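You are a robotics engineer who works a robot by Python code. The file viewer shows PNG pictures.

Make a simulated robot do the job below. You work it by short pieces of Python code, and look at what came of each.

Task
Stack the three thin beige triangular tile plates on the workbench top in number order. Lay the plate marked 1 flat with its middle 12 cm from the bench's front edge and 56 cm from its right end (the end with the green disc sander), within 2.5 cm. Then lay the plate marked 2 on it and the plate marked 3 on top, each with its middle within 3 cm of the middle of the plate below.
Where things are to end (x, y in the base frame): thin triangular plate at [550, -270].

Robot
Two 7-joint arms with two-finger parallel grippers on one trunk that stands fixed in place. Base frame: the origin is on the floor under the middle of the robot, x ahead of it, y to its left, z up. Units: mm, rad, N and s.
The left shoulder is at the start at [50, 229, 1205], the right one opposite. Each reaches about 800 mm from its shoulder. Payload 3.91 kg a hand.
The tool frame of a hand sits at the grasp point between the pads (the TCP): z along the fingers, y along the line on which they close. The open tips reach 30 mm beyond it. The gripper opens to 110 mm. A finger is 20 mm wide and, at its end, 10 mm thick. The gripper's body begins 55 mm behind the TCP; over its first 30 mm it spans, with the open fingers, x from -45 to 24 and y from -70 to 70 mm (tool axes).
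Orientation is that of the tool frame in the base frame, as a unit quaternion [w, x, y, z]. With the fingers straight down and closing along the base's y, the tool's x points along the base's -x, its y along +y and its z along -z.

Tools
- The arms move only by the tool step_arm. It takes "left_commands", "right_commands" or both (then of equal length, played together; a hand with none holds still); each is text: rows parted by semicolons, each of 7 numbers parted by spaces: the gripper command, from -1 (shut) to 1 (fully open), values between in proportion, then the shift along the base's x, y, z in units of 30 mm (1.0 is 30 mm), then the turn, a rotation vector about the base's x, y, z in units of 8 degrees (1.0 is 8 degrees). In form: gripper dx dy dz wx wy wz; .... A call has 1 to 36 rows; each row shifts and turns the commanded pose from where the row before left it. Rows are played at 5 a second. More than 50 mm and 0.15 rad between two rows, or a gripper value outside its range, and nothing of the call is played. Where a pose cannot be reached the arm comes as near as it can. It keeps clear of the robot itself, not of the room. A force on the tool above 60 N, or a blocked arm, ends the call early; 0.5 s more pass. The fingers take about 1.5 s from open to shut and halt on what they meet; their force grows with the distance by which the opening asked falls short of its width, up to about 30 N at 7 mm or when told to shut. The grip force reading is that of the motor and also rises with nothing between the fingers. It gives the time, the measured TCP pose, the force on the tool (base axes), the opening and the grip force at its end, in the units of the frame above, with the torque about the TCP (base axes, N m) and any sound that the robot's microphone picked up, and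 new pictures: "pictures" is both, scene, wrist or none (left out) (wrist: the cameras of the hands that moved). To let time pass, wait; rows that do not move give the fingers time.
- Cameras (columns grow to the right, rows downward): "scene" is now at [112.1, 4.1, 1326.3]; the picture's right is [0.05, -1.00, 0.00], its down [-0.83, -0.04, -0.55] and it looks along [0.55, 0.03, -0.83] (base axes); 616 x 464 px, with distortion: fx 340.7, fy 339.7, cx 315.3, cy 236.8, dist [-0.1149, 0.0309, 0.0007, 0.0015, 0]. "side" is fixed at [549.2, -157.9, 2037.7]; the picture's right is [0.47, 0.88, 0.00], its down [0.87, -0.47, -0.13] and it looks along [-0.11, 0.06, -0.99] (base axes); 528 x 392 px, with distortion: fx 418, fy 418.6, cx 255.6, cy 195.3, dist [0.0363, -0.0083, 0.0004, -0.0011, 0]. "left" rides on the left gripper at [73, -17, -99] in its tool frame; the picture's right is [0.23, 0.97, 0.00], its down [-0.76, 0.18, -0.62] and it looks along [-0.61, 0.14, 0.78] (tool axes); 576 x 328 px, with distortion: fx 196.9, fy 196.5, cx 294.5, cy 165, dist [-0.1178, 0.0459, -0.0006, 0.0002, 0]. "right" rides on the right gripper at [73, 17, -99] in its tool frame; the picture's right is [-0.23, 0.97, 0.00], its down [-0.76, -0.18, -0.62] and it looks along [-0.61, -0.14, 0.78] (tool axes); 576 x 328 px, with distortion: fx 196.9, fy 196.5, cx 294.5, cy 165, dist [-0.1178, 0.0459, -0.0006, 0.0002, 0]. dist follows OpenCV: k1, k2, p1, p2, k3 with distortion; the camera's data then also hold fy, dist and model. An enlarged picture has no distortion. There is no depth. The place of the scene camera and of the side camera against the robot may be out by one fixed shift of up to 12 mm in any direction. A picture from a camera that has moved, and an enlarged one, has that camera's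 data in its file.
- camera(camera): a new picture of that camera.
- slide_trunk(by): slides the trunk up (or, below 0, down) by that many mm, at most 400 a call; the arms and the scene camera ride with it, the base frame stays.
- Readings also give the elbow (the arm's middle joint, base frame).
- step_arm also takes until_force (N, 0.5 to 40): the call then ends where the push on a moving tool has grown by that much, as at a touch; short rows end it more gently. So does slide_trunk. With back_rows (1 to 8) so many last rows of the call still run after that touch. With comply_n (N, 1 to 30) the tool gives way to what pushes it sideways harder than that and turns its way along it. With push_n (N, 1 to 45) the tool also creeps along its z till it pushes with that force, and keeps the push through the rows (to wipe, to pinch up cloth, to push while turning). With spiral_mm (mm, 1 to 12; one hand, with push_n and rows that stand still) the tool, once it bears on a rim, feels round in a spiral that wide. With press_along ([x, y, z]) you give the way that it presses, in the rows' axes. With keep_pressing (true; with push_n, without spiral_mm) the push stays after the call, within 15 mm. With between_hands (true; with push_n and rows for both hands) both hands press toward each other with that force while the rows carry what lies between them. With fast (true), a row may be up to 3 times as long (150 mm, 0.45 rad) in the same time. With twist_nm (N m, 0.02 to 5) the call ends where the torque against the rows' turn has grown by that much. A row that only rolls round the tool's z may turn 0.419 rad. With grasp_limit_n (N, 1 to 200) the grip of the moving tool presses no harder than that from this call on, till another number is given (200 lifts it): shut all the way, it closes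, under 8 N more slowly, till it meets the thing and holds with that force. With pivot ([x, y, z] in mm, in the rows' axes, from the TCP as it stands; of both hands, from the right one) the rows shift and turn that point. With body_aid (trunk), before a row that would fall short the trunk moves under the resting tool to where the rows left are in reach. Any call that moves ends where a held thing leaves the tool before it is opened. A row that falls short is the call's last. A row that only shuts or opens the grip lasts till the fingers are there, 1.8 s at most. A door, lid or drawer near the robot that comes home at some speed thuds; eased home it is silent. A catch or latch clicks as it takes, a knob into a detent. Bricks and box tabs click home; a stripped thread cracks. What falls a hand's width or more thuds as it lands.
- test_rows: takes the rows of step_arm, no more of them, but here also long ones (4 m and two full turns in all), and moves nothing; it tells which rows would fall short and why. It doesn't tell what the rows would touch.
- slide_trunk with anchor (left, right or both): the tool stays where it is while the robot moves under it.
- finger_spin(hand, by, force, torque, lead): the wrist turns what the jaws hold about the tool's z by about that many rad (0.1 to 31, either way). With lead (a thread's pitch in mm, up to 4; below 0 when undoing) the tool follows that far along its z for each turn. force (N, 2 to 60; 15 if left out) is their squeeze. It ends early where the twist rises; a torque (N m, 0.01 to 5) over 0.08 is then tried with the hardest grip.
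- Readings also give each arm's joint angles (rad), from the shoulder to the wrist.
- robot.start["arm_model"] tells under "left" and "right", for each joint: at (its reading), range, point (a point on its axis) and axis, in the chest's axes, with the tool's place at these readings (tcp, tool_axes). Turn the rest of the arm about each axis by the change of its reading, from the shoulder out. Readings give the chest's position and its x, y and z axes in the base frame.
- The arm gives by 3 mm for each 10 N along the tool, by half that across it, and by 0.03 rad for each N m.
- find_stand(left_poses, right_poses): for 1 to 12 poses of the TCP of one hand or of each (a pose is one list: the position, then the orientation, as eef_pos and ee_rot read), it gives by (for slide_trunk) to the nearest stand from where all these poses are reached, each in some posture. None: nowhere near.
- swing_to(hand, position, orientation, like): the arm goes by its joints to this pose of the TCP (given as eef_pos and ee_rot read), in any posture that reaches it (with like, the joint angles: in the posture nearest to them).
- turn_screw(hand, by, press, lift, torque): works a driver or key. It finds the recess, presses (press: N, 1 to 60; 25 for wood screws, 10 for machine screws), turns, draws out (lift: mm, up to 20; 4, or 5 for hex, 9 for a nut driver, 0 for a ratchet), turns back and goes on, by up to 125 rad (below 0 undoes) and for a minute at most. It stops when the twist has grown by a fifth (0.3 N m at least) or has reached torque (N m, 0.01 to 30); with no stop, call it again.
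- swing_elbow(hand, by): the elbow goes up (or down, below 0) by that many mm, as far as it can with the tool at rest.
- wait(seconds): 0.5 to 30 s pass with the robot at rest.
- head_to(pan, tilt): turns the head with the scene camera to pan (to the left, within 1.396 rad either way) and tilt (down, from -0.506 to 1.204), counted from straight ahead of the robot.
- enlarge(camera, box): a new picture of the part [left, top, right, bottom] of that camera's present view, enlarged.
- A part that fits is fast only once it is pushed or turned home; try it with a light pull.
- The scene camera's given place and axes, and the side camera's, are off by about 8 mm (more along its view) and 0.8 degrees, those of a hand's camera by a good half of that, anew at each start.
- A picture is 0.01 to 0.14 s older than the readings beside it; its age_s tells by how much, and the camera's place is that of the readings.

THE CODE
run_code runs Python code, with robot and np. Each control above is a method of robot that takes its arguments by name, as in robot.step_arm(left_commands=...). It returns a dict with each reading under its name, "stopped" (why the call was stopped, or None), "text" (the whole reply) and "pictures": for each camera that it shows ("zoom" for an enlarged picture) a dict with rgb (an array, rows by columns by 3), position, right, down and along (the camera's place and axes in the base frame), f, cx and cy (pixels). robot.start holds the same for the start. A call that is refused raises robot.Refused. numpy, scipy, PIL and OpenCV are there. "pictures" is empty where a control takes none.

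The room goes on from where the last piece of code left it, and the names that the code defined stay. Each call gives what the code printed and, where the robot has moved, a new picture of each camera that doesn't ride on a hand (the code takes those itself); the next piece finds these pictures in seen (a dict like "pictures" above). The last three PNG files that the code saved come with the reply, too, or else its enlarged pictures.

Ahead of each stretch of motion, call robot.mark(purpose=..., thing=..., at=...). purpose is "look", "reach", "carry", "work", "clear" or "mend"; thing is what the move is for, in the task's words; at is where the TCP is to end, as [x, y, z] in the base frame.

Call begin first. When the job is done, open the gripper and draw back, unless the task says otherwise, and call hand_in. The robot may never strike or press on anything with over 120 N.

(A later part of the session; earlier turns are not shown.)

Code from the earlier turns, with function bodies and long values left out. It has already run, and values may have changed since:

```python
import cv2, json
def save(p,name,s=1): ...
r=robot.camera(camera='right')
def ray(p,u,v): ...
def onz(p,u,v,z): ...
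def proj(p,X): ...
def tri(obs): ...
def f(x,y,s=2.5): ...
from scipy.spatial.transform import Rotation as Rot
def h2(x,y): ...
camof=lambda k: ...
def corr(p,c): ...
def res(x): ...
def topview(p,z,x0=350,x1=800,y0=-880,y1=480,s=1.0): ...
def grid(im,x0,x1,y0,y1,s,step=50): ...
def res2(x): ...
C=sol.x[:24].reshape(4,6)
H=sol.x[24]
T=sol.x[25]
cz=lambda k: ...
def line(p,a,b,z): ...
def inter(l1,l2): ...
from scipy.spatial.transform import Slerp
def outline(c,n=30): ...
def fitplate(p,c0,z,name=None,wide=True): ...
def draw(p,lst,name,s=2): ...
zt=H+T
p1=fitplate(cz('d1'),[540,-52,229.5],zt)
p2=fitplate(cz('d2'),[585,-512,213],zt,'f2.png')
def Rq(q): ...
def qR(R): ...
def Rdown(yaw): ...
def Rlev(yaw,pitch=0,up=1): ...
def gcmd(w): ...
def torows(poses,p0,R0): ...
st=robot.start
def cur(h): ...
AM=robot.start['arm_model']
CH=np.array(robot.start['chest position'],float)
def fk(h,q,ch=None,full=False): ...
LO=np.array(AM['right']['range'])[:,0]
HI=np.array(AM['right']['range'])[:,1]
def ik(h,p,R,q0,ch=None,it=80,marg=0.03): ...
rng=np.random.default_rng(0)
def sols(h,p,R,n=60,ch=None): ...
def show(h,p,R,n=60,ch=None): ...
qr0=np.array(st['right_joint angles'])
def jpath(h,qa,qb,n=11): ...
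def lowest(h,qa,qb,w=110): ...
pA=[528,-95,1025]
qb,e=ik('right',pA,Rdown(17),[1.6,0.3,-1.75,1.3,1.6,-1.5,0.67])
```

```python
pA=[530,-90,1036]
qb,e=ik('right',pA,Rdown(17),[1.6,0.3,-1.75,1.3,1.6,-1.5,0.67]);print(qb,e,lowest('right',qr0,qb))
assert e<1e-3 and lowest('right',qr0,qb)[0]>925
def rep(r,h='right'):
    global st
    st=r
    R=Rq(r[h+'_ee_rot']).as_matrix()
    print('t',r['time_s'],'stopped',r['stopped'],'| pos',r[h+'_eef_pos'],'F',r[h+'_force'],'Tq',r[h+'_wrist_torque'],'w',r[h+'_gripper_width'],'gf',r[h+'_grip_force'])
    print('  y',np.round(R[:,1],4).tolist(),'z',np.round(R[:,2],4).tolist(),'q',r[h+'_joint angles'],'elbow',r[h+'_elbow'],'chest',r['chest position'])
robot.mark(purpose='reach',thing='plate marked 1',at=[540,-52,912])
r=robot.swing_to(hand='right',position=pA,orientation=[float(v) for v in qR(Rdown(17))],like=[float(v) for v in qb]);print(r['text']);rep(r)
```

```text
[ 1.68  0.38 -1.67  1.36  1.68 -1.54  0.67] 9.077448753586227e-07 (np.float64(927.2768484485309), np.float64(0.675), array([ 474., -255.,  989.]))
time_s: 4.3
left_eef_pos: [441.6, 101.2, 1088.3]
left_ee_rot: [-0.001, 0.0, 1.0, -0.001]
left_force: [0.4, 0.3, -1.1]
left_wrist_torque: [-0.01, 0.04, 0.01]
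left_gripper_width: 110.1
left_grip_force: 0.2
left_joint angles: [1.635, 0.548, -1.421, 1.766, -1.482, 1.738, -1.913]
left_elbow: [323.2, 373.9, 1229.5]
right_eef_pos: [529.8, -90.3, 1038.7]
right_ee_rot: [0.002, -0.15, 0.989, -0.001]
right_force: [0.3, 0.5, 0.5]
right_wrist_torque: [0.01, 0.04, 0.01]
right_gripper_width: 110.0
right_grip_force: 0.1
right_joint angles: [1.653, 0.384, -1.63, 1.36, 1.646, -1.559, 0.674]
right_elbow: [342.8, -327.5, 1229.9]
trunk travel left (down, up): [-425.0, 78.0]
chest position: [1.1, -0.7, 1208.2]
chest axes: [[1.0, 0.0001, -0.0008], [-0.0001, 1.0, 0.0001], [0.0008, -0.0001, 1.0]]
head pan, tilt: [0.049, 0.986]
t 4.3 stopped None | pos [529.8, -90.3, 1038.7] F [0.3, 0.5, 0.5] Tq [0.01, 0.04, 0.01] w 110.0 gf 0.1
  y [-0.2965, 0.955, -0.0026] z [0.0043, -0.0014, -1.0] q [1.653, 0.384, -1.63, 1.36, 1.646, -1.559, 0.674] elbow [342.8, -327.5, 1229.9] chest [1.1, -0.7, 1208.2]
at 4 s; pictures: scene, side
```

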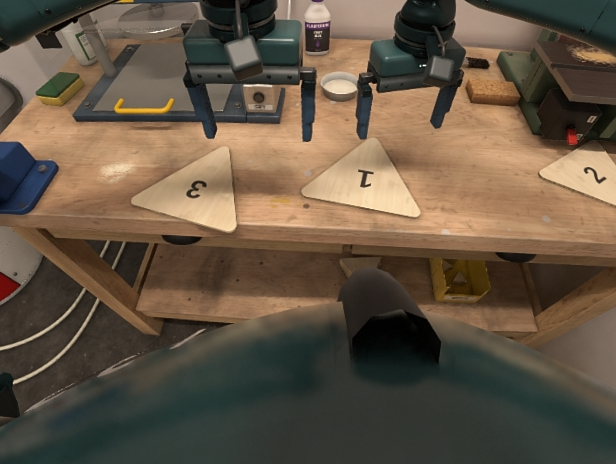

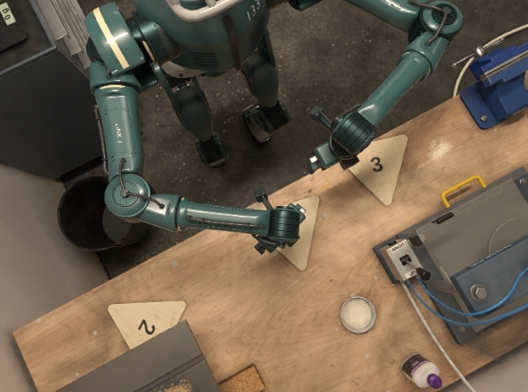

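```python
def path(h,wps,vmax=42,amax=7.5,w0=None,start=None,nmin=2,ease=True):
    """smooth rows through waypoints (p,R,w); corners rounded; eased at both ends"""
    p0,R0=cur(h) if start is None else start
    w0=st[h+'_gripper_width'] if w0 is None else w0
    Ps=[p0]+[np.array(w[0],float) for w in wps];Rs=[R0]+[w[1] for w in wps];Ws=[w0]+[w[2] for w in wps]
    cost=[max(np.linalg.norm(Ps[i+1]-Ps[i])/vmax,np.degrees((Rs[i+1]*Rs[i].inv()).magnitude())/amax,1e-3) for i in range(len(wps))]
    S_=np.r_[0,np.cumsum(cost)];tot=S_[-1]
    n=max(nmin,int(np.ceil(tot+(1.4 if ease else 0))))
    v=np.ones(n)
    if ease and n>=3:
        v[0]=v[-1]=.45
        if n>=5: v[1]=v[-2]=.85
    s=np.cumsum(v)/v.sum()*tot;s[-1]=tot
    sl=Slerp(S_,Rot.concatenate(Rs));Ps=np.array(Ps)
    P=lambda u:np.array([np.interp(u,S_,Ps[:,k]) for k in range(3)])
    poses=[]
    for u in s:
        d=min(.5,u,tot-u)
        poses.append((np.mean([P(u+e*d) for e in(-1,-.5,0,.5,1)],0),sl(min(u,tot)),np.interp(u,S_,Ws)))
    return poses,p0,R0
def go(h,wps,test=True,vmax=42,amax=7.5,w0=None,start=None,nmin=2,ease=True,hold=0,**kw):
    poses,p0,R0=path(h,wps,vmax,amax,w0,start,nmin,ease)
    poses+= [poses[-1]]*hold
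    rows=torows(poses,p0,R0)
    if test:
        t=robot.test_rows(**{h+'_commands':rows})['text']
        if 'short' in t and 'would fall short' in t: raise RuntimeError(t)
    r=robot.step_arm(**{h+'_commands':rows},**kw);rep(r,h);return r
print(robot.test_rows(right_commands=torows([([540,-52,912],Rdown(17),90),([550,-270,912],Rdown(-17),90),([550,-280,950],Rdown(-17),90),([540,-510,950],Rdown(0),70),([540,-510,912],Rdown(0),70),([455,-490,912],Rdown(-15),70)],*cur('right')))['text'])
r=go('right',[([540,-52,926],Rdown(17),90)])
W1=robot.camera(camera='right')['pictures']['right']
print(fitplate(corr(W1,C[3]),p1,zt,'w1.png'))
r=go('right',[([540,-52,900],Rdown(17),90)],vmax=3,ease=False,w0=90,until_force=3)
print(r['text'])
```

```text
every row is in reach
t 6.3 stopped None | pos [540.0, -51.8, 924.5] F [-0.3, -0.2, 0.1] Tq [-0.03, 0.02, 0.02] w 89.7 gf 0.0
  y [-0.2889, 0.9573, 0.0009] z [-0.0059, -0.0009, -1.0] q [1.461, 0.229, -1.71, 1.171, 1.539, -1.382, 0.66] elbow [352.4, -281.1, 1171.0] chest [-0.1, -0.7, 1207.9]
[539.05 -50.62 229.69]
t 7.8 stopped stopped in row 5 (right hand): the force on the tool changed by as much as was asked; the commanded pose now lies on the row's line, as far along as the tool got | pos [539.5, -51.0, 916.8] F [-0.7, 0.4, 0.4] Tq [-0.01, 0.0, -0.02] w 89.7 gf 0.2
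  y [-0.2908, 0.9568, -0.0014] z [-0.0037, -0.0026, -1.0] q [1.447, 0.225, -1.71, 1.161, 1.529, -1.374, 0.654] elbow [351.1, -275.2, 1168.6] chest [-0.3, -0.7, 1207.8]
time_s: 7.8
left_eef_pos: [440.3, 102.6, 1088.8]
left_ee_rot: [-0.001, 0.0, 1.0, -0.001]
left_force: [0.1, 1.1, -0.8]
left_wrist_torque: [-0.01, -0.02, -0.01]
left_gripper_width: 110.1
left_grip_force: 0.1
left_joint angles: [1.634, 0.55, -1.428, 1.768, -1.484, 1.733, -1.913]
left_elbow: [323.2, 373.9, 1229.5]
right_eef_pos: [539.5, -51.0, 916.8]
right_ee_rot: [-0.002, -0.147, 0.989, -0.001]
right_force: [-0.7, 0.4, 0.4]
right_wrist_torque: [-0.01, 0.0, -0.02]
right_gripper_width: 89.7
right_grip_force: 0.2
right_joint angles: [1.447, 0.225, -1.71, 1.161, 1.529, -1.374, 0.654]
right_elbow: [351.1, -275.2, 1168.6]
right joints allow a turn about the tool's z of: [2.269, -3.665]
trunk travel left (down, up): [-428.0, 75.0]
chest position: [-0.3, -0.7, 1207.8]
chest axes: [[1.0, 0.0, 0.0002], [0.0, 1.0, 0.0], [-0.0002, 0.0, 1.0]]
head pan, tilt: [0.049, 0.986]
stopped in row 5 (right hand): the force on the tool changed by as much as was asked; the commanded pose now lies on the row's line, as far along as the tool got
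at 8 s; pictures: scene, side, w1.png
```

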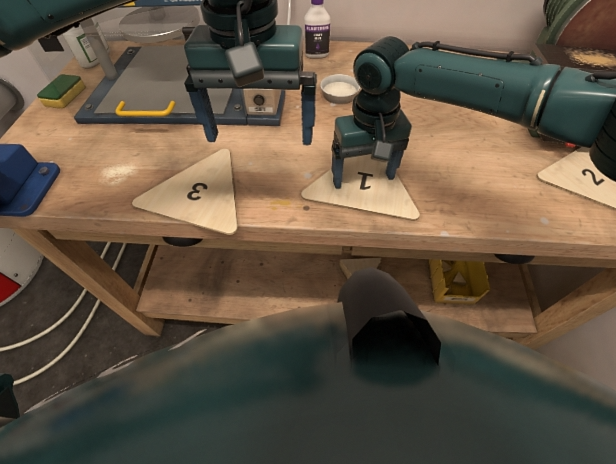

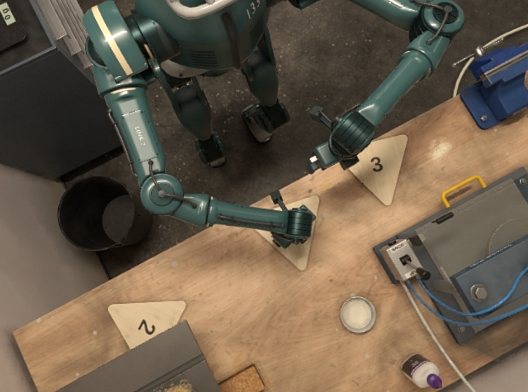

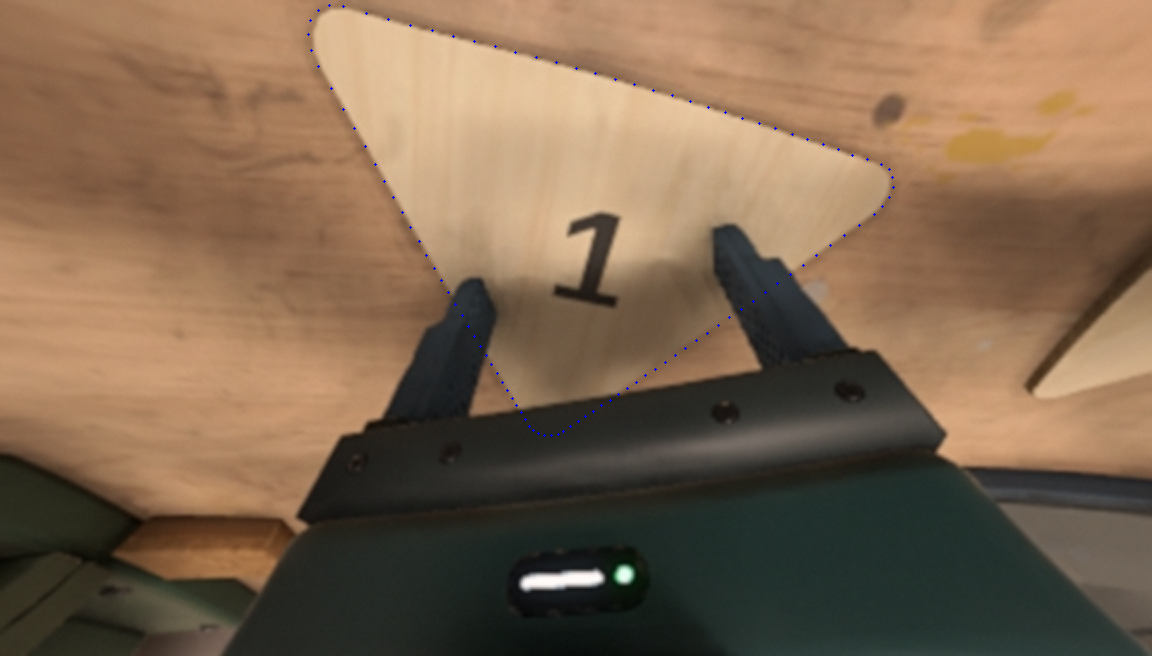

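```python
def drag(h,p,R,w,push=7,vmax=20,pre=3,keep=True,amax=4):
    poses,p0,R0=path(h,[(p,R,w)],vmax,amax,w)
    poses=[(p0,R0,w)]*pre+poses
    r=robot.step_arm(**{h+'_commands':torows(poses,p0,R0)},push_n=push,keep_pressing=keep);rep(r,h);return r
robot.mark(purpose='carry',thing='plate marked 1',at=[550,-270,916])
r=drag('right',[544,-135,916.8],Rdown(4),90)
print(r['text'][-400:])
W=robot.camera(camera='right')['pictures']['right']
zt=885
print(fitplate(W1,p1,zt),fitplate(W,[544,-135,217],zt,'w1.png'))
```

```text
t 10.0 stopped None | pos [544.3, -132.6, 917.0] F [0.3, 1.8, 7.9] Tq [-0.01, 0.06, 0.02] w 89.1 gf 0.1
  y [-0.074, 0.9973, -0.0003] z [0.008, 0.0003, -1.0] q [1.436, 0.438, -1.688, 1.281, 1.499, -1.365, 0.782] elbow [337.2, -343.1, 1166.7] chest [-0.1, 0.7, 1206.7]
er_width: 89.1
right_grip_force: 0.1
right_joint angles: [1.436, 0.438, -1.688, 1.281, 1.499, -1.365, 0.782]
right_elbow: [337.2, -343.1, 1166.7]
right joints allow a turn about the tool's z of: [2.269, -3.665]
trunk travel left (down, up): [-428.0, 75.0]
chest position: [-0.1, 0.7, 1206.7]
chest axes: [[1.0, 0.0, 0.0007], [0.0, 1.0, -0.0004], [-0.0007, 0.0004, 1.0]]
head pan, tilt: [0.049, 0.986]
[543.51 -45.67 229.88] [ 549.46 -127.22  217.11]
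at 10 s; pictures: scene, side, w1.png
```

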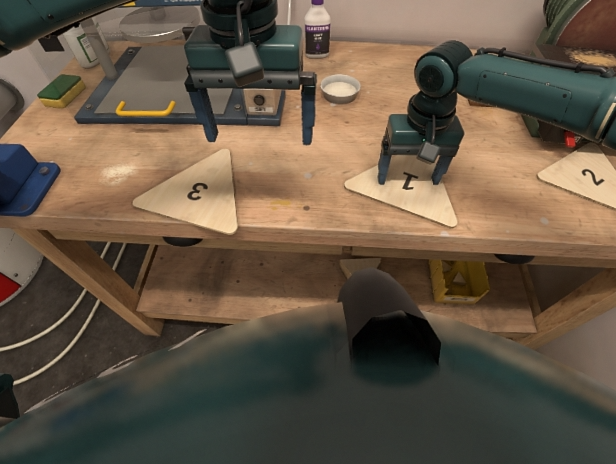

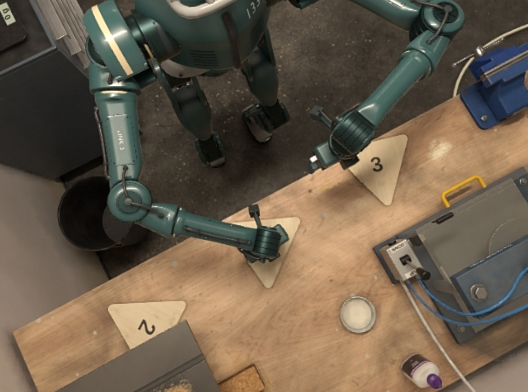

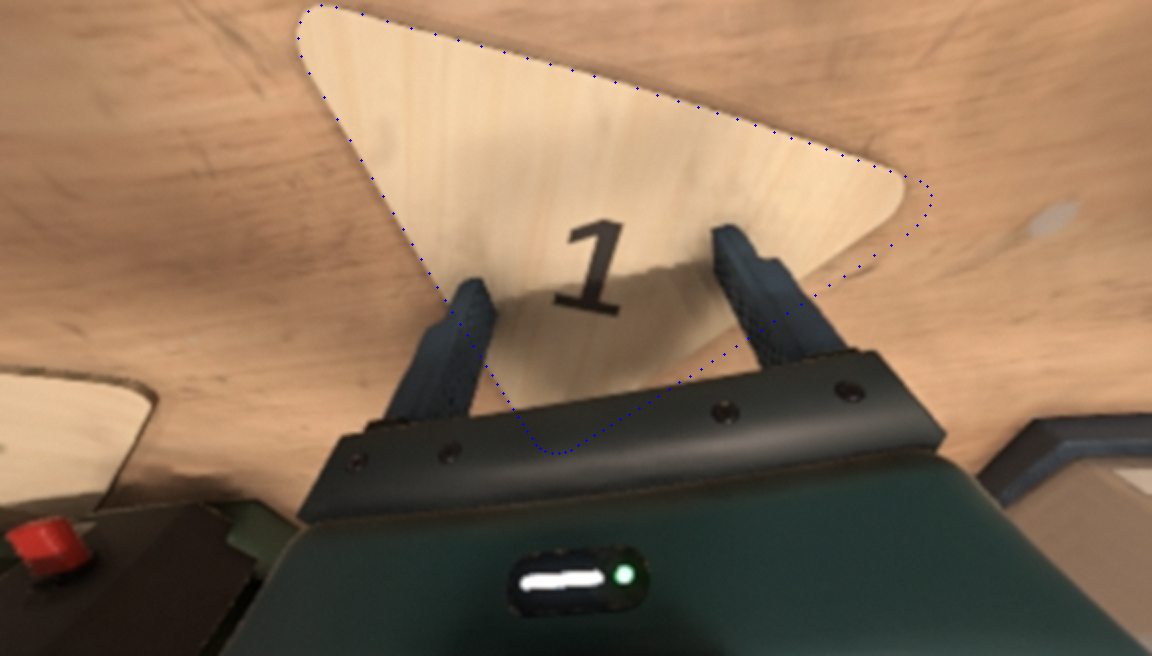

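```python
r=drag('right',[549.5,-271.5,917],Rdown(-17.5),90,pre=0)
def zoomat(cam,c,z,half=150):
    base=robot.camera(camera=cam)['pictures'][cam];j={'scene':0,'side':1}[cam]
    u=proj(corr(base,C[j]),[[c[0]+a,c[1]+b,z] for a in(-half,half) for b in(-half,half)])
    hh,ww=base['rgb'].shape[:2]
    box=[int(max(0,u[:,0].min())),int(max(0,u[:,1].min())),int(min(ww,u[:,0].max())),int(min(hh,u[:,1].max()))]
    return corr(robot.enlarge(camera=cam,box=box)['pictures']['zoom'],C[j])
ZT=H+T
a=zoomat('scene',[550,-270],ZT);b=zoomat('side',[550,-270],ZT,130)
print(fitplate(a,[550,-270,195],ZT,'a.png'),fitplate(b,[550,-270,195],ZT,'b.png'))
```

```text
t 12.2 stopped None | pos [550.1, -273.6, 916.2] F [1.9, 2.4, 7.4] Tq [-0.33, 0.1, -0.02] w 89.1 gf 0.1
  y [0.3062, 0.952, 0.004] z [0.0006, 0.004, -1.0] q [1.405, 0.717, -1.632, 1.285, 1.501, -1.37, 0.888] elbow [291.6, -416.3, 1166.0] chest [-0.1, 0.8, 1206.7]
[ 548.65 -271.15  194.74] [ 548.51 -270.87  195.  ]
at 12 s; pictures: scene, side, a.png, b.png
```

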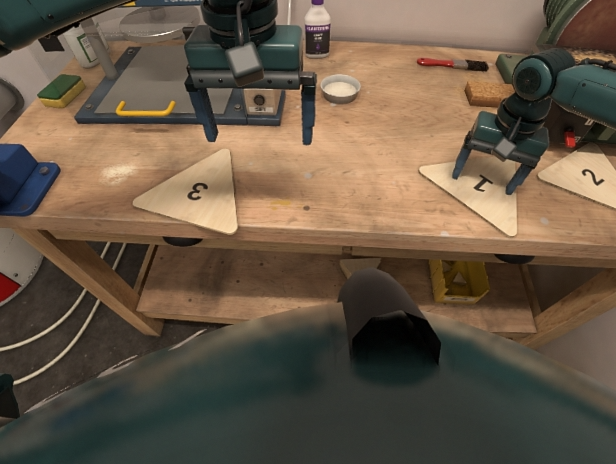

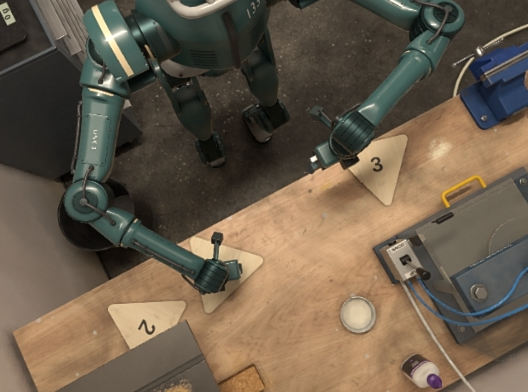

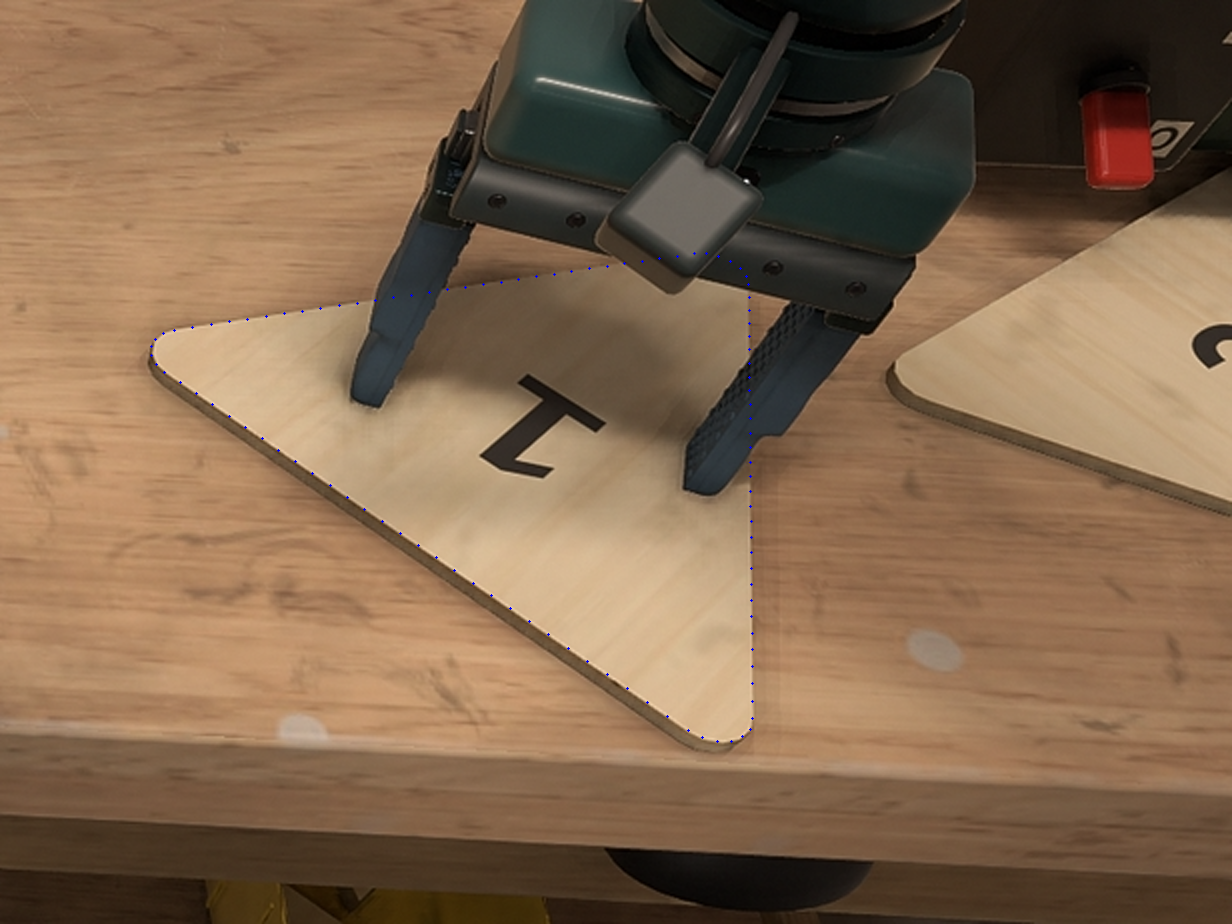

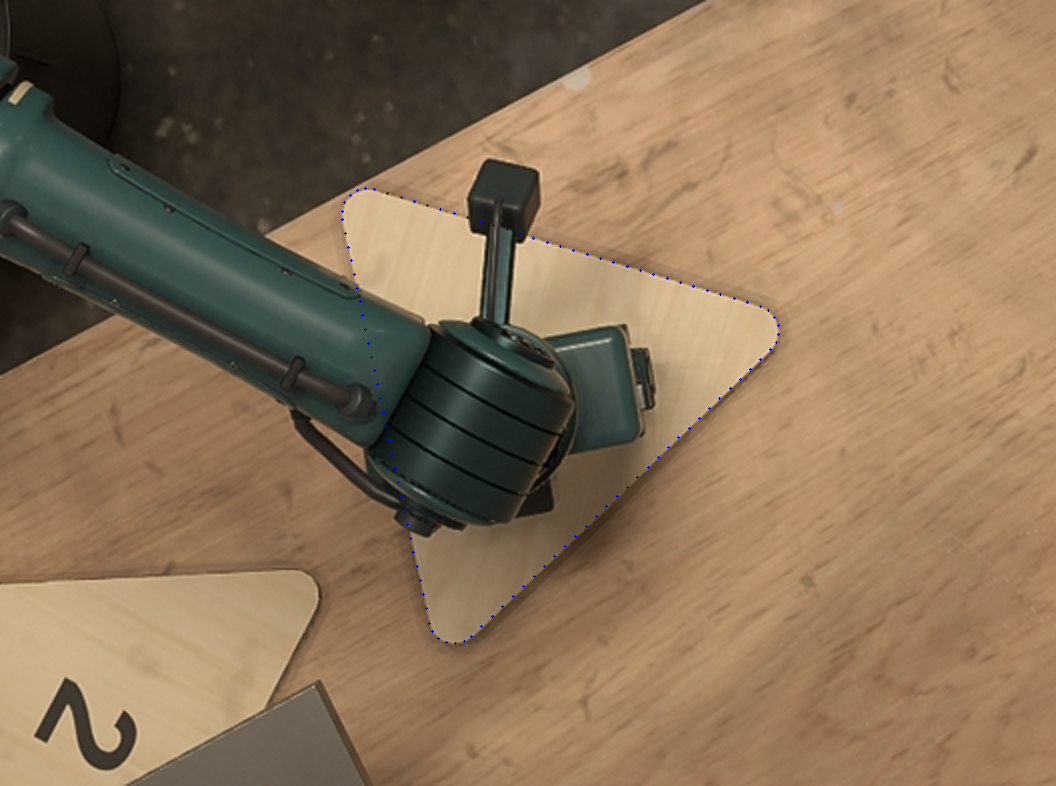

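```python
P1=np.array([548.6,-271,195.])
p,R=cur('right')
for px,y in (((684,488),-44.5),((380,407),44.5)):
    tip=p+R.apply([10,y,30]);print(tip,onz(a,*h2(*px),ZT),onz(a,*h2(*px),tip[2]))
robot.mark(purpose='reach',thing='plate marked 2',at=[540,-530,916])
r=go('right',[([547,-276,945],Rdown(-17.5),88),([532,-380,952],Rdown(-18),75),([537,-520,946],Rdown(-18),60),([540,-530,924],Rdown(-18),60)],w0=90)
W=robot.camera(camera='right')['pictures']['right'];save(W,'w.png',2)
r=go('right',[([540,-530,908],Rdown(-18),60)],vmax=3,ease=False,w0=60,until_force=3)
```

```text
[ 526.97 -312.78  886.03] [ 528.59 -313.    882.8 ] [ 525.59 -310.68  886.03]
[ 554.23 -228.06  886.38] [ 557.22 -226.09  882.8 ] [ 553.66 -224.2   886.38]
t 14.4 stopped None | pos [539.0, -532.4, 919.2] F [0.2, 0.2, -1.7] Tq [0.02, 0.0, 0.01] w 60.3 gf 0.0
  y [0.3062, 0.952, 0.0027] z [-0.0073, 0.0052, -1.0] q [1.34, 0.892, -1.511, 0.705, 1.574, -1.393, 0.124] elbow [251.6, -459.2, 1165.0] chest [0.1, -0.4, 1212.2]
t 15.5 stopped stopped in row 3 (right hand): the force on the tool changed by as much as was asked; the commanded pose now lies on the row's line, as far along as the tool got | pos [541.0, -531.6, 917.2] F [-0.7, 1.0, -0.2] Tq [-0.03, 0.03, 0.02] w 60.3 gf 0.0
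  y [0.31, 0.9507, -0.0029] z [-0.0062, -0.001, -1.0] q [1.335, 0.885, -1.51, 0.702, 1.566, -1.384, 0.131] elbow [256.5, -455.0, 1161.6] chest [-0.4, -0.3, 1212.1]
at 16 s; pictures: scene, side, w.png
```

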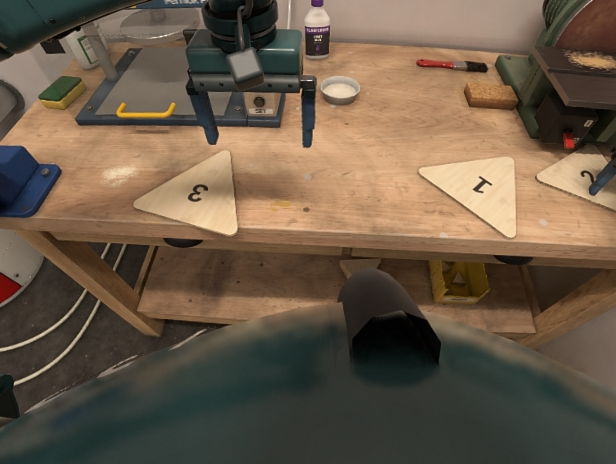

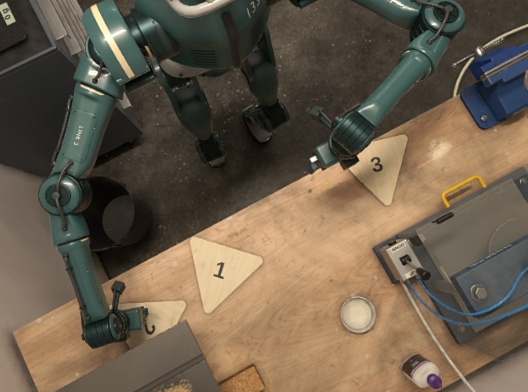

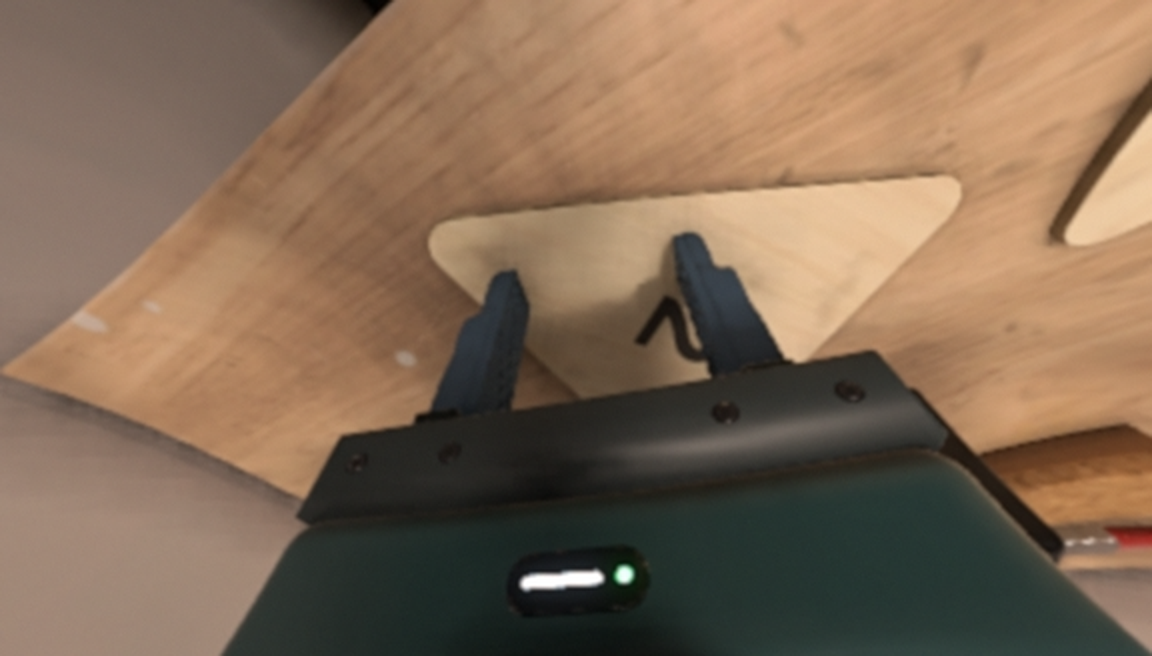

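```python
def rot2(v,d): 
    c,s=np.cos(np.radians(d)),np.sin(np.radians(d));return np.array([c*v[0]-s*v[1],s*v[0]+c*v[1]])
p,R=cur('right');off=p[:2]-p2[:2]
tgt=np.array([508,-490.]);e=tgt+rot2(off,-14.4);print(e)
robot.mark(purpose='work',thing='plate marked 2',at=[float(e[0]),float(e[1]),917])
r=drag('right',[*e,p[2]],Rdown(-32.4),60,vmax=16,pre=2)
b=zoomat('side',tgt,ZT,130);a=zoomat('scene',tgt,ZT)
print(fitplate(a,[*tgt,200],ZT,'a.png'),fitplate(b,[*tgt,200],ZT,'b.png'))
W=robot.camera(camera='right')['pictures']['right'];save(W,'w.png',2)
```

```text
[ 456.02 -496.51]
t 17.9 stopped None | pos [456.8, -496.0, 916.0] F [1.1, -2.0, 6.9] Tq [-0.22, 0.12, 0.13] w 60.3 gf 0.0
  y [0.5323, 0.8466, 0.0008] z [0.0091, -0.0047, -0.9999] q [1.26, 1.241, -1.497, 1.377, 1.508, -1.326, 0.7] elbow [164.1, -515.9, 1174.8] chest [0.8, 0.5, 1212.2]
[ 509.56 -486.59  200.65] [ 510.26 -488.93  200.24]
at 18 s; pictures: scene, side, a.png, b.png, w.png
```

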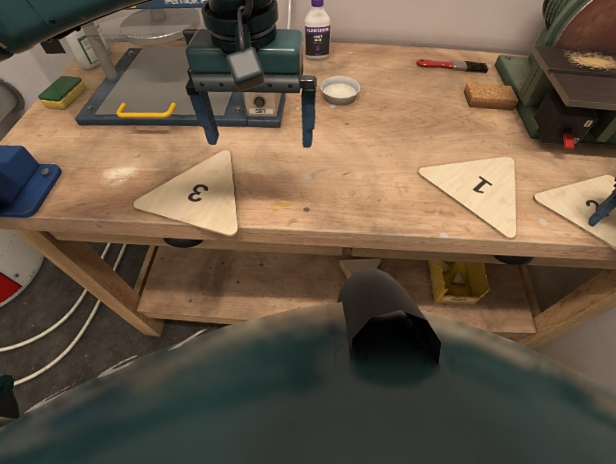

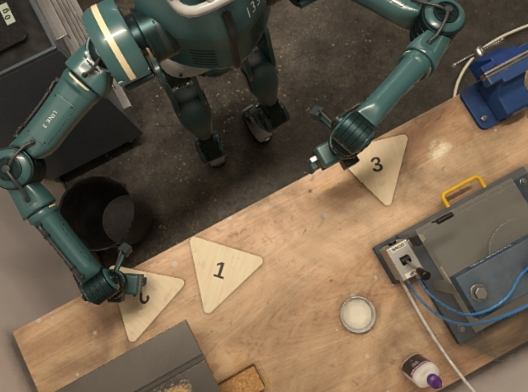

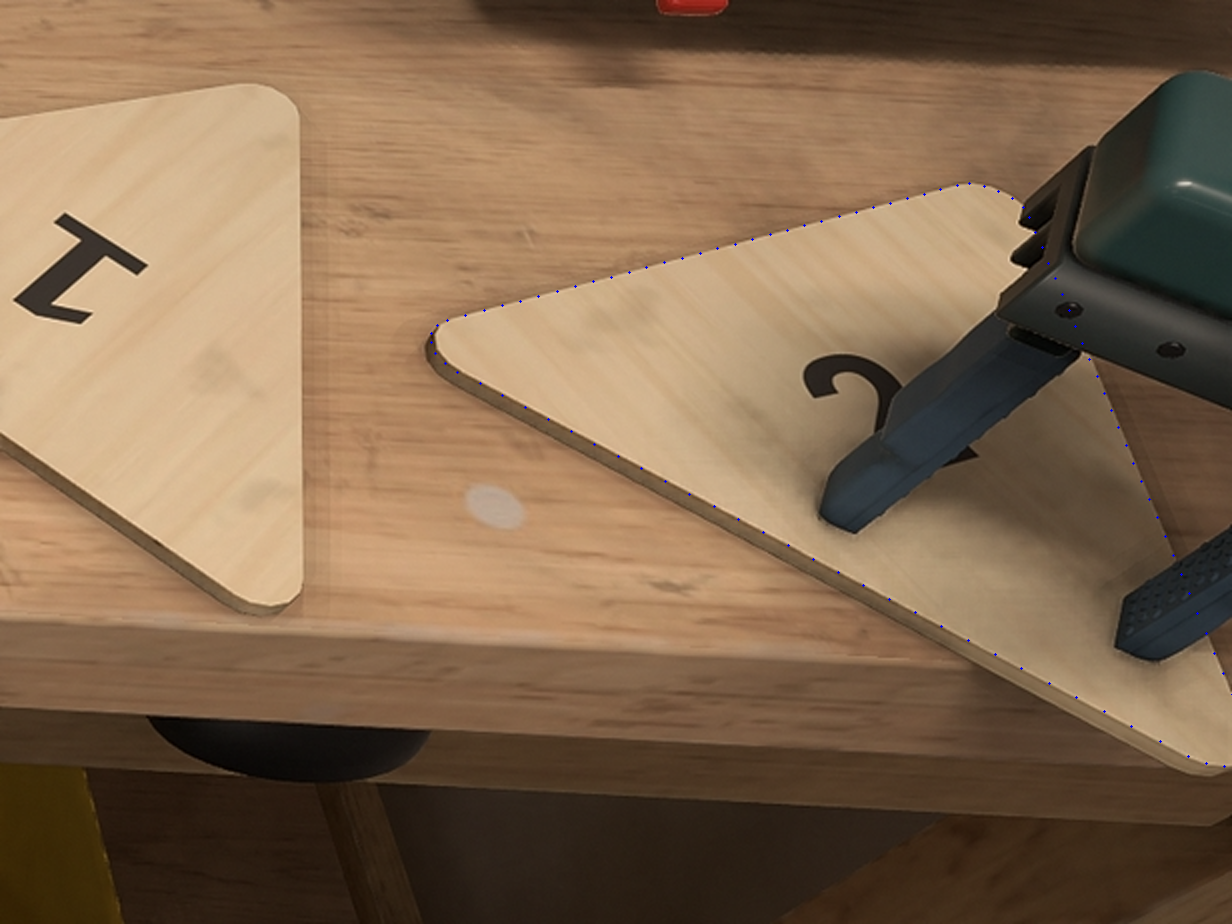

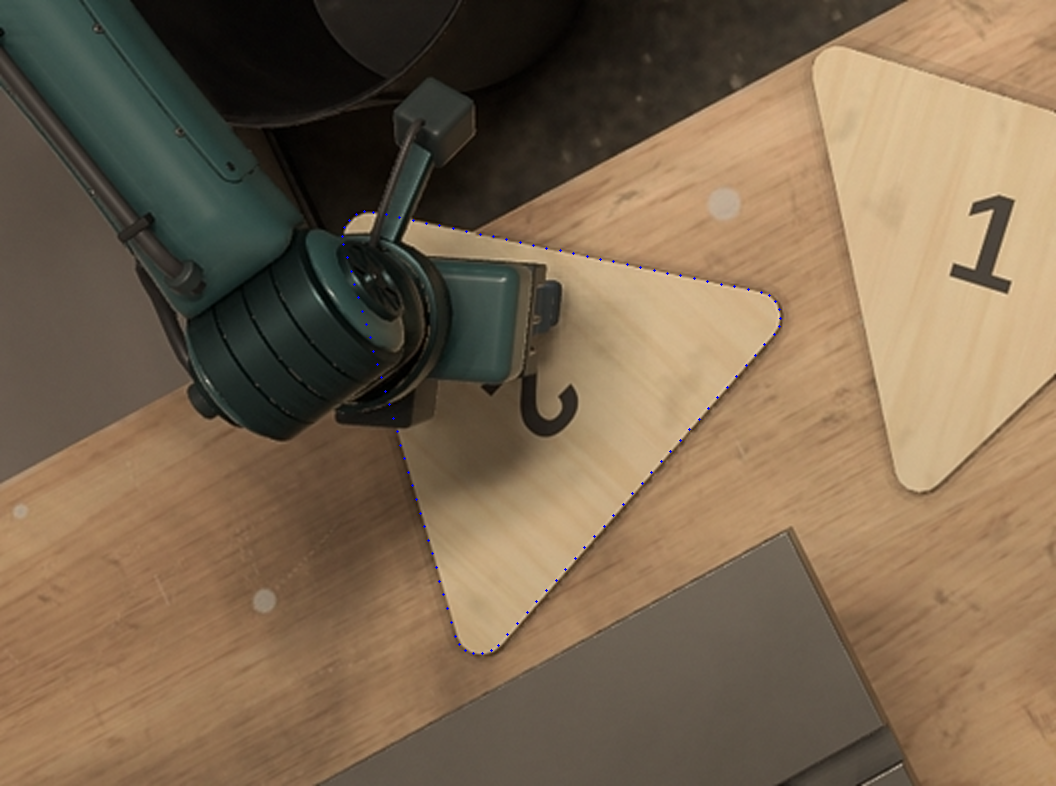

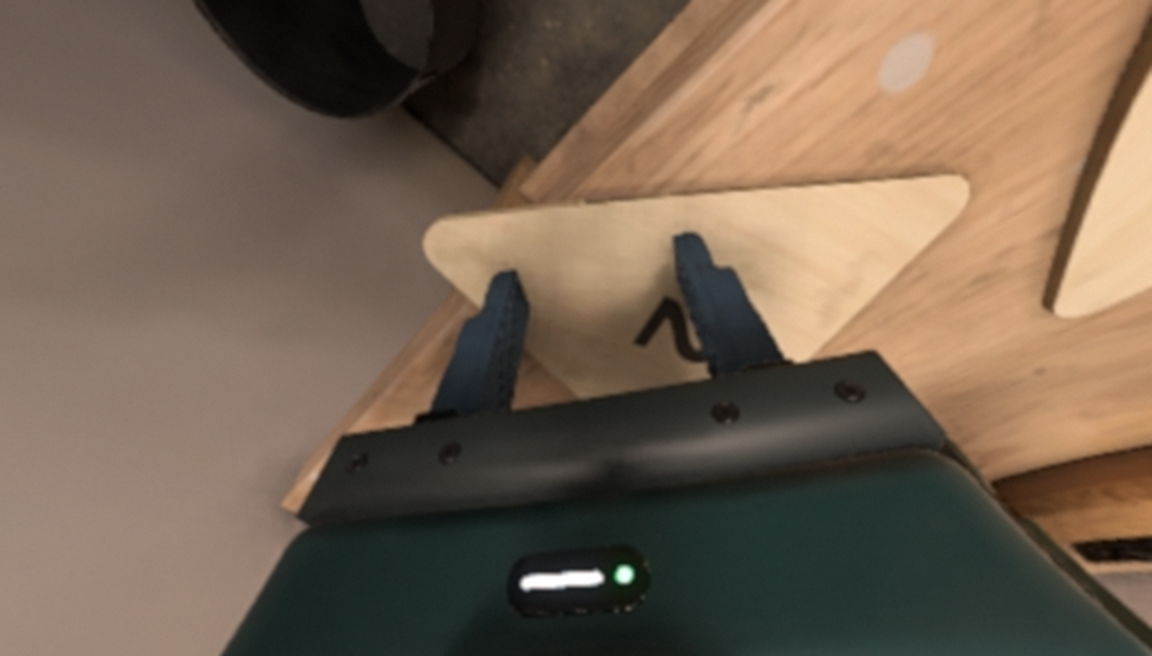

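```python
P2=np.array([508.5,-489.3,200.2])
def u(a): return np.array([np.cos(np.radians(a)),np.sin(np.radians(a)),0])
def handpts(w):
    pts=[]
    for s in(-1,1):
        for x in(-10,10):
            for z,t in((30,10),(15,10),(0,14),(-25,15),(-55,16)):
                pts+=[[x,s*w/2,z],[x,s*(w/2+t),z]]
    pts+=[[x,y,z] for x in(-45,30) for y in(-70,0,70) for z in(-55,-85,-115)]
    pts+=[[73+a,17+b,-99+c] for a in(-18,18) for b in(-18,18) for c in(-18,18)]
    return np.array(pts,float)
def clear(p,R,w,xe=429,ztop=886):
    Q=R.apply(handpts(w))+p
    return np.min(np.hypot(np.maximum(xe-Q[:,0],0),np.maximum(Q[:,2]-ztop,0)))
tip2=np.r_[P2[:2],883]-118.3*u(20.2)
pre=tip2-(30+25)*u(20.2);Rg=Rlev(20.2,0,1)
p,R=cur('right');sl=Slerp([0,1],Rot.concatenate([R,Rg]));print(np.degrees((Rg*R.inv()).magnitude()),tip2,pre)
wps=[([451,-499,942],sl(0.03),60),([392,-527,950],sl(.42),50),(pre+[4,1,22],sl(.85),40),(pre,Rg,36)]
poses,p0,R0=path('right',wps,w0=60)
print(len(poses),[round(clear(a_,b_,c_,xe=396)) for a_,b_,c_ in poses])
print(robot.test_rows(right_commands=torows(poses,p0,R0))['text'])
gr=tip2-6*u(20.2)
on=[(gr,Rg,36),(gr+[0,0,50],Rg,0),([428,-303,935],Rlev(15,0),0),([430,-303,915],Rlev(15,18),16),([370,-318,915],Rlev(15,18),16),([340,50,900],Rlev(25,0),36),([392,75,883],Rlev(25,0),36),([392,75,933],Rlev(25,0),0),([430,-303,925],Rlev(15,18),0)]
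print(robot.test_rows(right_commands=torows(wps+on,p0,R0))['text'])
print(robot.test_rows(right_commands=torows(poses+on,p0,R0))['text'])
q=np.array(st['right_joint angles']);ch=np.array(st['chest position'])
for a_,b_,c_ in poses:
    q,e=ik('right',a_,b_,q,ch);print(q,round(e,4))
```

```text
95.7526362491201 [ 397.48 -530.15  883.  ] [ 345.86 -549.14  883.  ]
15 [14, 22, 20, 18, 18, 20, 17, 11, 9, 10, 13, 17, 19, 18, 19]
every row is in reach
right hand would fall short: row 5, 7, 8, 9, 10, 11, 12, 13 (row 5: joint 2, 3 at its end (1 is at the shoulder); short by 7.0 mm and 0.0 rad; another posture of the arm reaches the last pose; with body_aid the robot looks for a place from which the rows are in reach)
right hand would fall short: row 16, 18, 19, 20, 21, 22, 23, 24 (row 16: joint 2, 3 at its end (1 is at the shoulder); short by 7.0 mm and 0.0 rad; another posture of the arm reaches the last pose; with body_aid the robot looks for a place from which the rows are in reach)
[ 1.28  1.29 -1.48  1.42  1.53 -1.33  0.7 ] 0.0
[ 1.26  1.37 -1.46  1.48  1.59 -1.27  0.7 ] 0.0
[ 1.22  1.46 -1.45  1.53  1.68 -1.14  0.66] 0.0001
[ 1.19  1.55 -1.46  1.57  1.8  -1.    0.6 ] 0.0
[ 1.15  1.63 -1.49  1.6   1.95 -0.87  0.51] 0.0
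[ 1.14  1.7  -1.54  1.62  2.14 -0.75  0.36] 0.0
[ 1.15  1.74 -1.63  1.62  2.39 -0.65  0.15] 0.0
[ 1.21  1.76 -1.77  1.6   2.7  -0.6  -0.13] 0.0
[ 1.61  1.81 -2.17  1.57  2.83 -0.62 -0.29] 0.0001
[ 1.99  1.91 -2.47  1.53  2.83 -0.67 -0.34] 0.0001
[ 2.19  2.03 -2.54  1.48  2.83 -0.74 -0.39] 0.1127
[ 2.52  2.33 -2.54  1.42  2.41 -0.93 -0.18] 0.0092
[ 2.61  2.42 -2.54  1.34  2.44 -1.   -0.24] 0.0001
[ 2.68  2.49 -2.54  1.27  2.48 -1.06 -0.3 ] 0.0001
[ 2.71  2.52 -2.54  1.23  2.5  -1.09 -0.33] 0.0
at 18 s; pictures: scene, side
```

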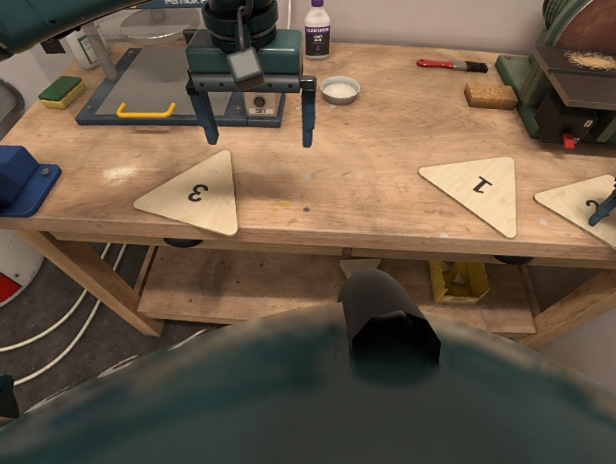

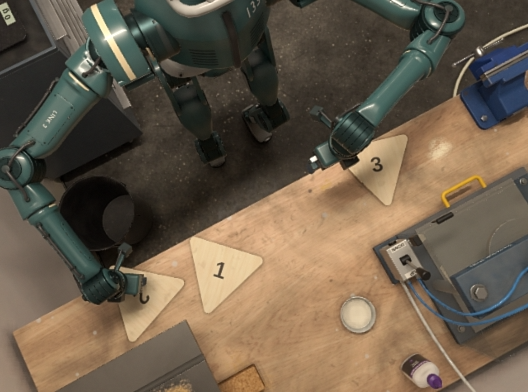

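```python
qn=np.array(st['right_joint angles']);ch=np.array(st['chest position'])
p,R=cur('right')
pl=np.array([440,-502,955.])
qa,e=ik('right',pl,R,qn,ch);print(qa,e)
S_=sols('right',pre,Rg,150,ch)
cand=[q for q in S_ if q[1]<1.57 and q[5]>0 and q[4]>-0.5]
def evalj(qa,qb,w=50,xe=396):
    cl=[];dev=0;L=0;last=None
    for s in np.linspace(0,1,31):
        P,Rm=fk('right',qa+(qb-qa)*s,ch);cl.append(clear(P,Rot.from_matrix(Rm),w,xe))
        if last is not None:L+=np.linalg.norm(P-last)
        last=P
    return round(min(cl)),int(np.argmin(cl)),round(L)
for q in sorted(cand,key=lambda q:q[0]):
    print(q,'elbow',fk('right',q,ch,True)[2][3].round(),evalj(qa,q))
```

```text
[ 1.32  1.33 -1.47  1.47  1.52 -1.41  0.71] 8.048603701411583e-05
[-0.67  1.12  0.01  1.23  0.44  1.04  2.2 ] elbow [ -18. -507. 1094.] (0, 4, 326)
[-0.67  1.11  0.03  1.23  0.42  1.03  2.22] elbow [ -20. -506. 1091.] (0, 4, 328)
[-0.67  1.16 -0.05  1.23  0.52  1.06  2.16] elbow [ -11. -512. 1102.] (0, 4, 318)
[-0.67  1.18 -0.09  1.23  0.57  1.07  2.13] elbow [  -7. -515. 1107.] (0, 4, 314)
[-0.65  1.    0.17  1.23  0.19  1.    2.34] elbow [ -34. -491. 1069.] (0, 5, 353)
[-0.62  1.27 -0.27  1.23  0.74  1.13  2.05] elbow [  11. -523. 1123.] (0, 3, 302)
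[-0.61  1.28 -0.29  1.23  0.75  1.13  2.04] elbow [  13. -524. 1124.] (0, 3, 301)
[-0.57  0.81  0.38  1.23 -0.21  1.    2.58] elbow [ -45. -458. 1027.] (0, 11, 420)
[-0.55  1.33 -0.42  1.23  0.84  1.17  2.01] elbow [  23. -527. 1132.] (0, 3, 296)
[-0.51  1.35 -0.49  1.23  0.87  1.18  1.99] elbow [  28. -529. 1135.] (0, 3, 295)
[-0.27  1.4  -0.82  1.23  0.99  1.25  1.94] elbow [  46. -532. 1145.] (0, 3, 290)
[-0.26  1.41 -0.84  1.23  1.    1.25  1.94] elbow [  47. -532. 1146.] (0, 3, 290)
[-0.01  1.43 -1.15  1.23  1.07  1.29  1.91] elbow [  58. -533. 1151.] (0, 3, 287)
[ 0.57  1.44 -1.84  1.23  1.19  1.36  1.88] elbow [  79. -533. 1158.] (0, 3, 285)
[ 0.95  1.41 -2.32  1.23  1.29  1.43  1.86] elbow [  97. -532. 1163.] (0, 3, 287)
[ 1.03  1.39 -2.42  1.23  1.31  1.44  1.85] elbow [ 102. -531. 1164.] (0, 3, 288)
[ 1.11  1.37 -2.54  1.23  1.35  1.47  1.85] elbow [ 109. -530. 1165.] (0, 3, 290)
[ 1.11  1.37 -2.54  1.23  1.35  1.47  1.85] elbow [ 109. -530. 1165.] (0, 3, 290)
[ 1.11  1.37 -2.54  1.23  1.35  1.47  1.85] elbow [ 109. -530. 1165.] (0, 3, 290)
at 18 s; pictures: none, as the robot has not moved
```

```python
seed=[0.1,1.43,-1.3,1.23,1.1,1.3,1.9]
qb,e=ik('right',pre,Rg,seed,ch);jpath('right',qa,qb)
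out=[]
for pl in ([440,-502,955],[420,-510,990],[400,-520,980],[380,-525,970],[360,-530,960],[400,-520,1010],[380,-525,1000],[350,-530,985]):
  for fr in (0,.2):
    qa,e1=ik('right',pl,sl(fr),qn,ch)
    for dz,db in ((0,0),(30,10),(50,10),(0,30)):
        qb,e2=ik('right',pre+[0,0,dz]-db*u(20.2),Rg,seed,ch)
        print(pl,fr,dz,db,evalj(qa,qb),qa if dz==0 and db==0 else '')
```

```text
0.0 tcp [ 439. -503.  948.] z [ 0.01 -0.   -1.  ] wrist [ 437. -502. 1138.] elbow [ 141. -525. 1183.]
0.1 tcp [ 459. -516.  910.] z [ 0.18 -0.02 -0.98] wrist [ 425. -513. 1097.] elbow [ 135. -526. 1174.]
0.2 tcp [ 474. -531.  881.] z [ 0.34 -0.03 -0.94] wrist [ 409. -525. 1059.] elbow [ 128. -527. 1166.]
0.3 tcp [ 482. -546.  858.] z [ 0.49 -0.05 -0.87] wrist [ 389. -537. 1024.] elbow [ 120. -528. 1159.]
0.4 tcp [ 484. -559.  843.] z [ 0.63 -0.06 -0.78] wrist [ 364. -548.  991.] elbow [ 112. -529. 1153.]
0.5 tcp [ 478. -568.  835.] z [ 0.75 -0.04 -0.66] wrist [ 337. -560.  961.] elbow [ 103. -530. 1149.]
0.6 tcp [ 466. -573.  833.] z [ 0.84 -0.01 -0.54] wrist [ 306. -571.  936.] elbow [  95. -531. 1146.]
0.7 tcp [ 447. -572.  837.] z [ 0.91  0.05 -0.41] wrist [ 273. -582.  914.] elbow [  86. -532. 1144.]
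0.8 tcp [ 420. -568.  846.] z [ 0.95  0.14 -0.27] wrist [ 239. -593.  897.] elbow [  77. -532. 1143.]
0.9 tcp [ 386. -559.  859.] z [ 0.96  0.24 -0.13] wrist [ 203. -605.  884.] elbow [  69. -533. 1144.]
1.0 tcp [ 345. -550.  876.] z [ 0.94  0.35 -0.  ] wrist [ 167. -615.  876.] elbow [  62. -534. 1145.]
[440, -502, 955] 0 0 0 (0, 3, 287) [ 1.32  1.33 -1.47  1.47  1.52 -1.41  0.71]
[440, -502, 955] 0 30 10 (0, 3, 283) 
[440, -502, 955] 0 50 10 (0, 3, 278) 
[440, -502, 955] 0 0 30 (0, 3, 315) 
[440, -502, 955] 0.2 0 0 (0, 4, 262) [ 1.21  1.48 -1.42  1.55  1.73 -1.09  0.67]
[440, -502, 955] 0.2 30 10 (0, 4, 255) 
[440, -502, 955] 0.2 50 10 (0, 4, 249) 
[440, -502, 955] 0.2 0 30 (0, 3, 288) 
[420, -510, 990] 0 0 0 (0, 6, 302) [ 1.37  1.41 -1.44  1.55  1.53 -1.49  0.7 ]
[420, -510, 990] 0 30 10 (0, 6, 291) 
[420, -510, 990] 0 50 10 (0, 6, 282) 
[420, -510, 990] 0 0 30 (0, 6, 328) 
[420, -510, 990] 0.2 0 0 (0, 8, 281) [ 1.27  1.56 -1.4   1.61  1.75 -1.17  0.66]
[420, -510, 990] 0.2 30 10 (0, 8, 265) 
[420, -510, 990] 0.2 50 10 (0, 9, 254) 
[420, -510, 990] 0.2 0 30 (0, 7, 304) 
[400, -520, 980] 0 0 0 (0, 6, 282) [ 1.34  1.47 -1.45  1.59  1.54 -1.45  0.68]
[400, -520, 980] 0 30 10 (0, 6, 269) 
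[400, -520, 980] 0 50 10 (0, 6, 260) 
[400, -520, 980] 0 0 30 (0, 5, 306) 
[400, -520, 980] 0.2 0 0 (0, 7, 265) [ 1.25  1.62 -1.43  1.64  1.77 -1.13  0.62]
[400, -520, 980] 0.2 30 10 (0, 7, 248) 
[400, -520, 980] 0.2 50 10 (0, 8, 237) 
[400, -520, 980] 0.2 0 30 (0, 7, 286) 
[380, -525, 970] 0 0 0 (0, 5, 266) [ 1.31  1.53 -1.46  1.65  1.54 -1.41  0.67]
[380, -525, 970] 0 30 10 (0, 5, 251) 
[380, -525, 970] 0 50 10 (0, 6, 241) 
[380, -525, 970] 0 0 30 (0, 5, 287) 
[380, -525, 970] 0.2 0 0 (0, 6, 253) [ 1.22  1.68 -1.45  1.68  1.79 -1.08  0.59]
[380, -525, 970] 0.2 30 10 (0, 7, 234) 
[380, -525, 970] 0.2 50 10 (0, 7, 223) 
[380, -525, 970] 0.2 0 30 (0, 6, 271) 
[360, -530, 960] 0 0 0 (0, 5, 252) [ 1.28  1.59 -1.48  1.69  1.55 -1.36  0.66]
[360, -530, 960] 0 30 10 (0, 5, 236) 
[360, -530, 960] 0 50 10 (0, 6, 226) 
[360, -530, 960] 0 0 30 (0, 5, 270) 
[360, -530, 960] 0.2 0 0 (0, 6, 245) [ 1.19  1.73 -1.48  1.71  1.81 -1.03  0.55]
[360, -530, 960] 0.2 30 10 (0, 7, 224) 
[360, -530, 960] 0.2 50 10 (0, 7, 213) 
[360, -530, 960] 0.2 0 30 (0, 6, 258) 
[400, -520, 1010] 0 0 0 (0, 8, 310) [ 1.4   1.48 -1.42  1.6   1.55 -1.54  0.68]
[400, -520, 1010] 0 30 10 (0, 8, 294) 
[400, -520, 1010] 0 50 10 (0, 8, 282) 
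[400, -520, 1010] 0 0 30 (0, 7, 334) 
[400, -520, 1010] 0.2 0 0 (0, 11, 294) [ 1.31  1.64 -1.39  1.65  1.77 -1.22  0.64]
[400, -520, 1010] 0.2 30 10 (0, 11, 273) 
[400, -520, 1010] 0.2 50 10 (0, 13, 258) 
[400, -520, 1010] 0.2 0 30 (0, 10, 314) 
[380, -525, 1000] 0 0 0 (0, 8, 294) [ 1.37  1.55 -1.43  1.66  1.55 -1.5   0.67]
[380, -525, 1000] 0 30 10 (0, 8, 276) 
[380, -525, 1000] 0 50 10 (0, 8, 263) 
[380, -525, 1000] 0 0 30 (0, 7, 315) 
[380, -525, 1000] 0.2 0 0 (0, 10, 282) [ 1.28  1.7  -1.41  1.69  1.79 -1.17  0.61]
[380, -525, 1000] 0.2 30 10 (0, 11, 259) 
[380, -525, 1000] 0.2 50 10 (0, 13, 243) 
[380, -525, 1000] 0.2 0 30 (0, 9, 298) 
[350, -530, 985] 0 0 0 (0, 7, 274) [ 1.32  1.64 -1.45  1.74  1.56 -1.43  0.66]
[350, -530, 985] 0 30 10 (0, 8, 253) 
[350, -530, 985] 0 50 10 (0, 8, 239) 
[350, -530, 985] 0 0 30 (0, 7, 290) 
[350, -530, 985] 0.2 0 0 (0, 10, 269) [ 1.24  1.78 -1.45  1.75  1.81 -1.1   0.56]
[350, -530, 985] 0.2 30 10 (0, 11, 243) 
[350, -530, 985] 0.2 50 10 (0, 13, 228) 
[350, -530, 985] 0.2 0 30 (0, 9, 281)
at 18 s; pictures: none, as the robot has not moved
```

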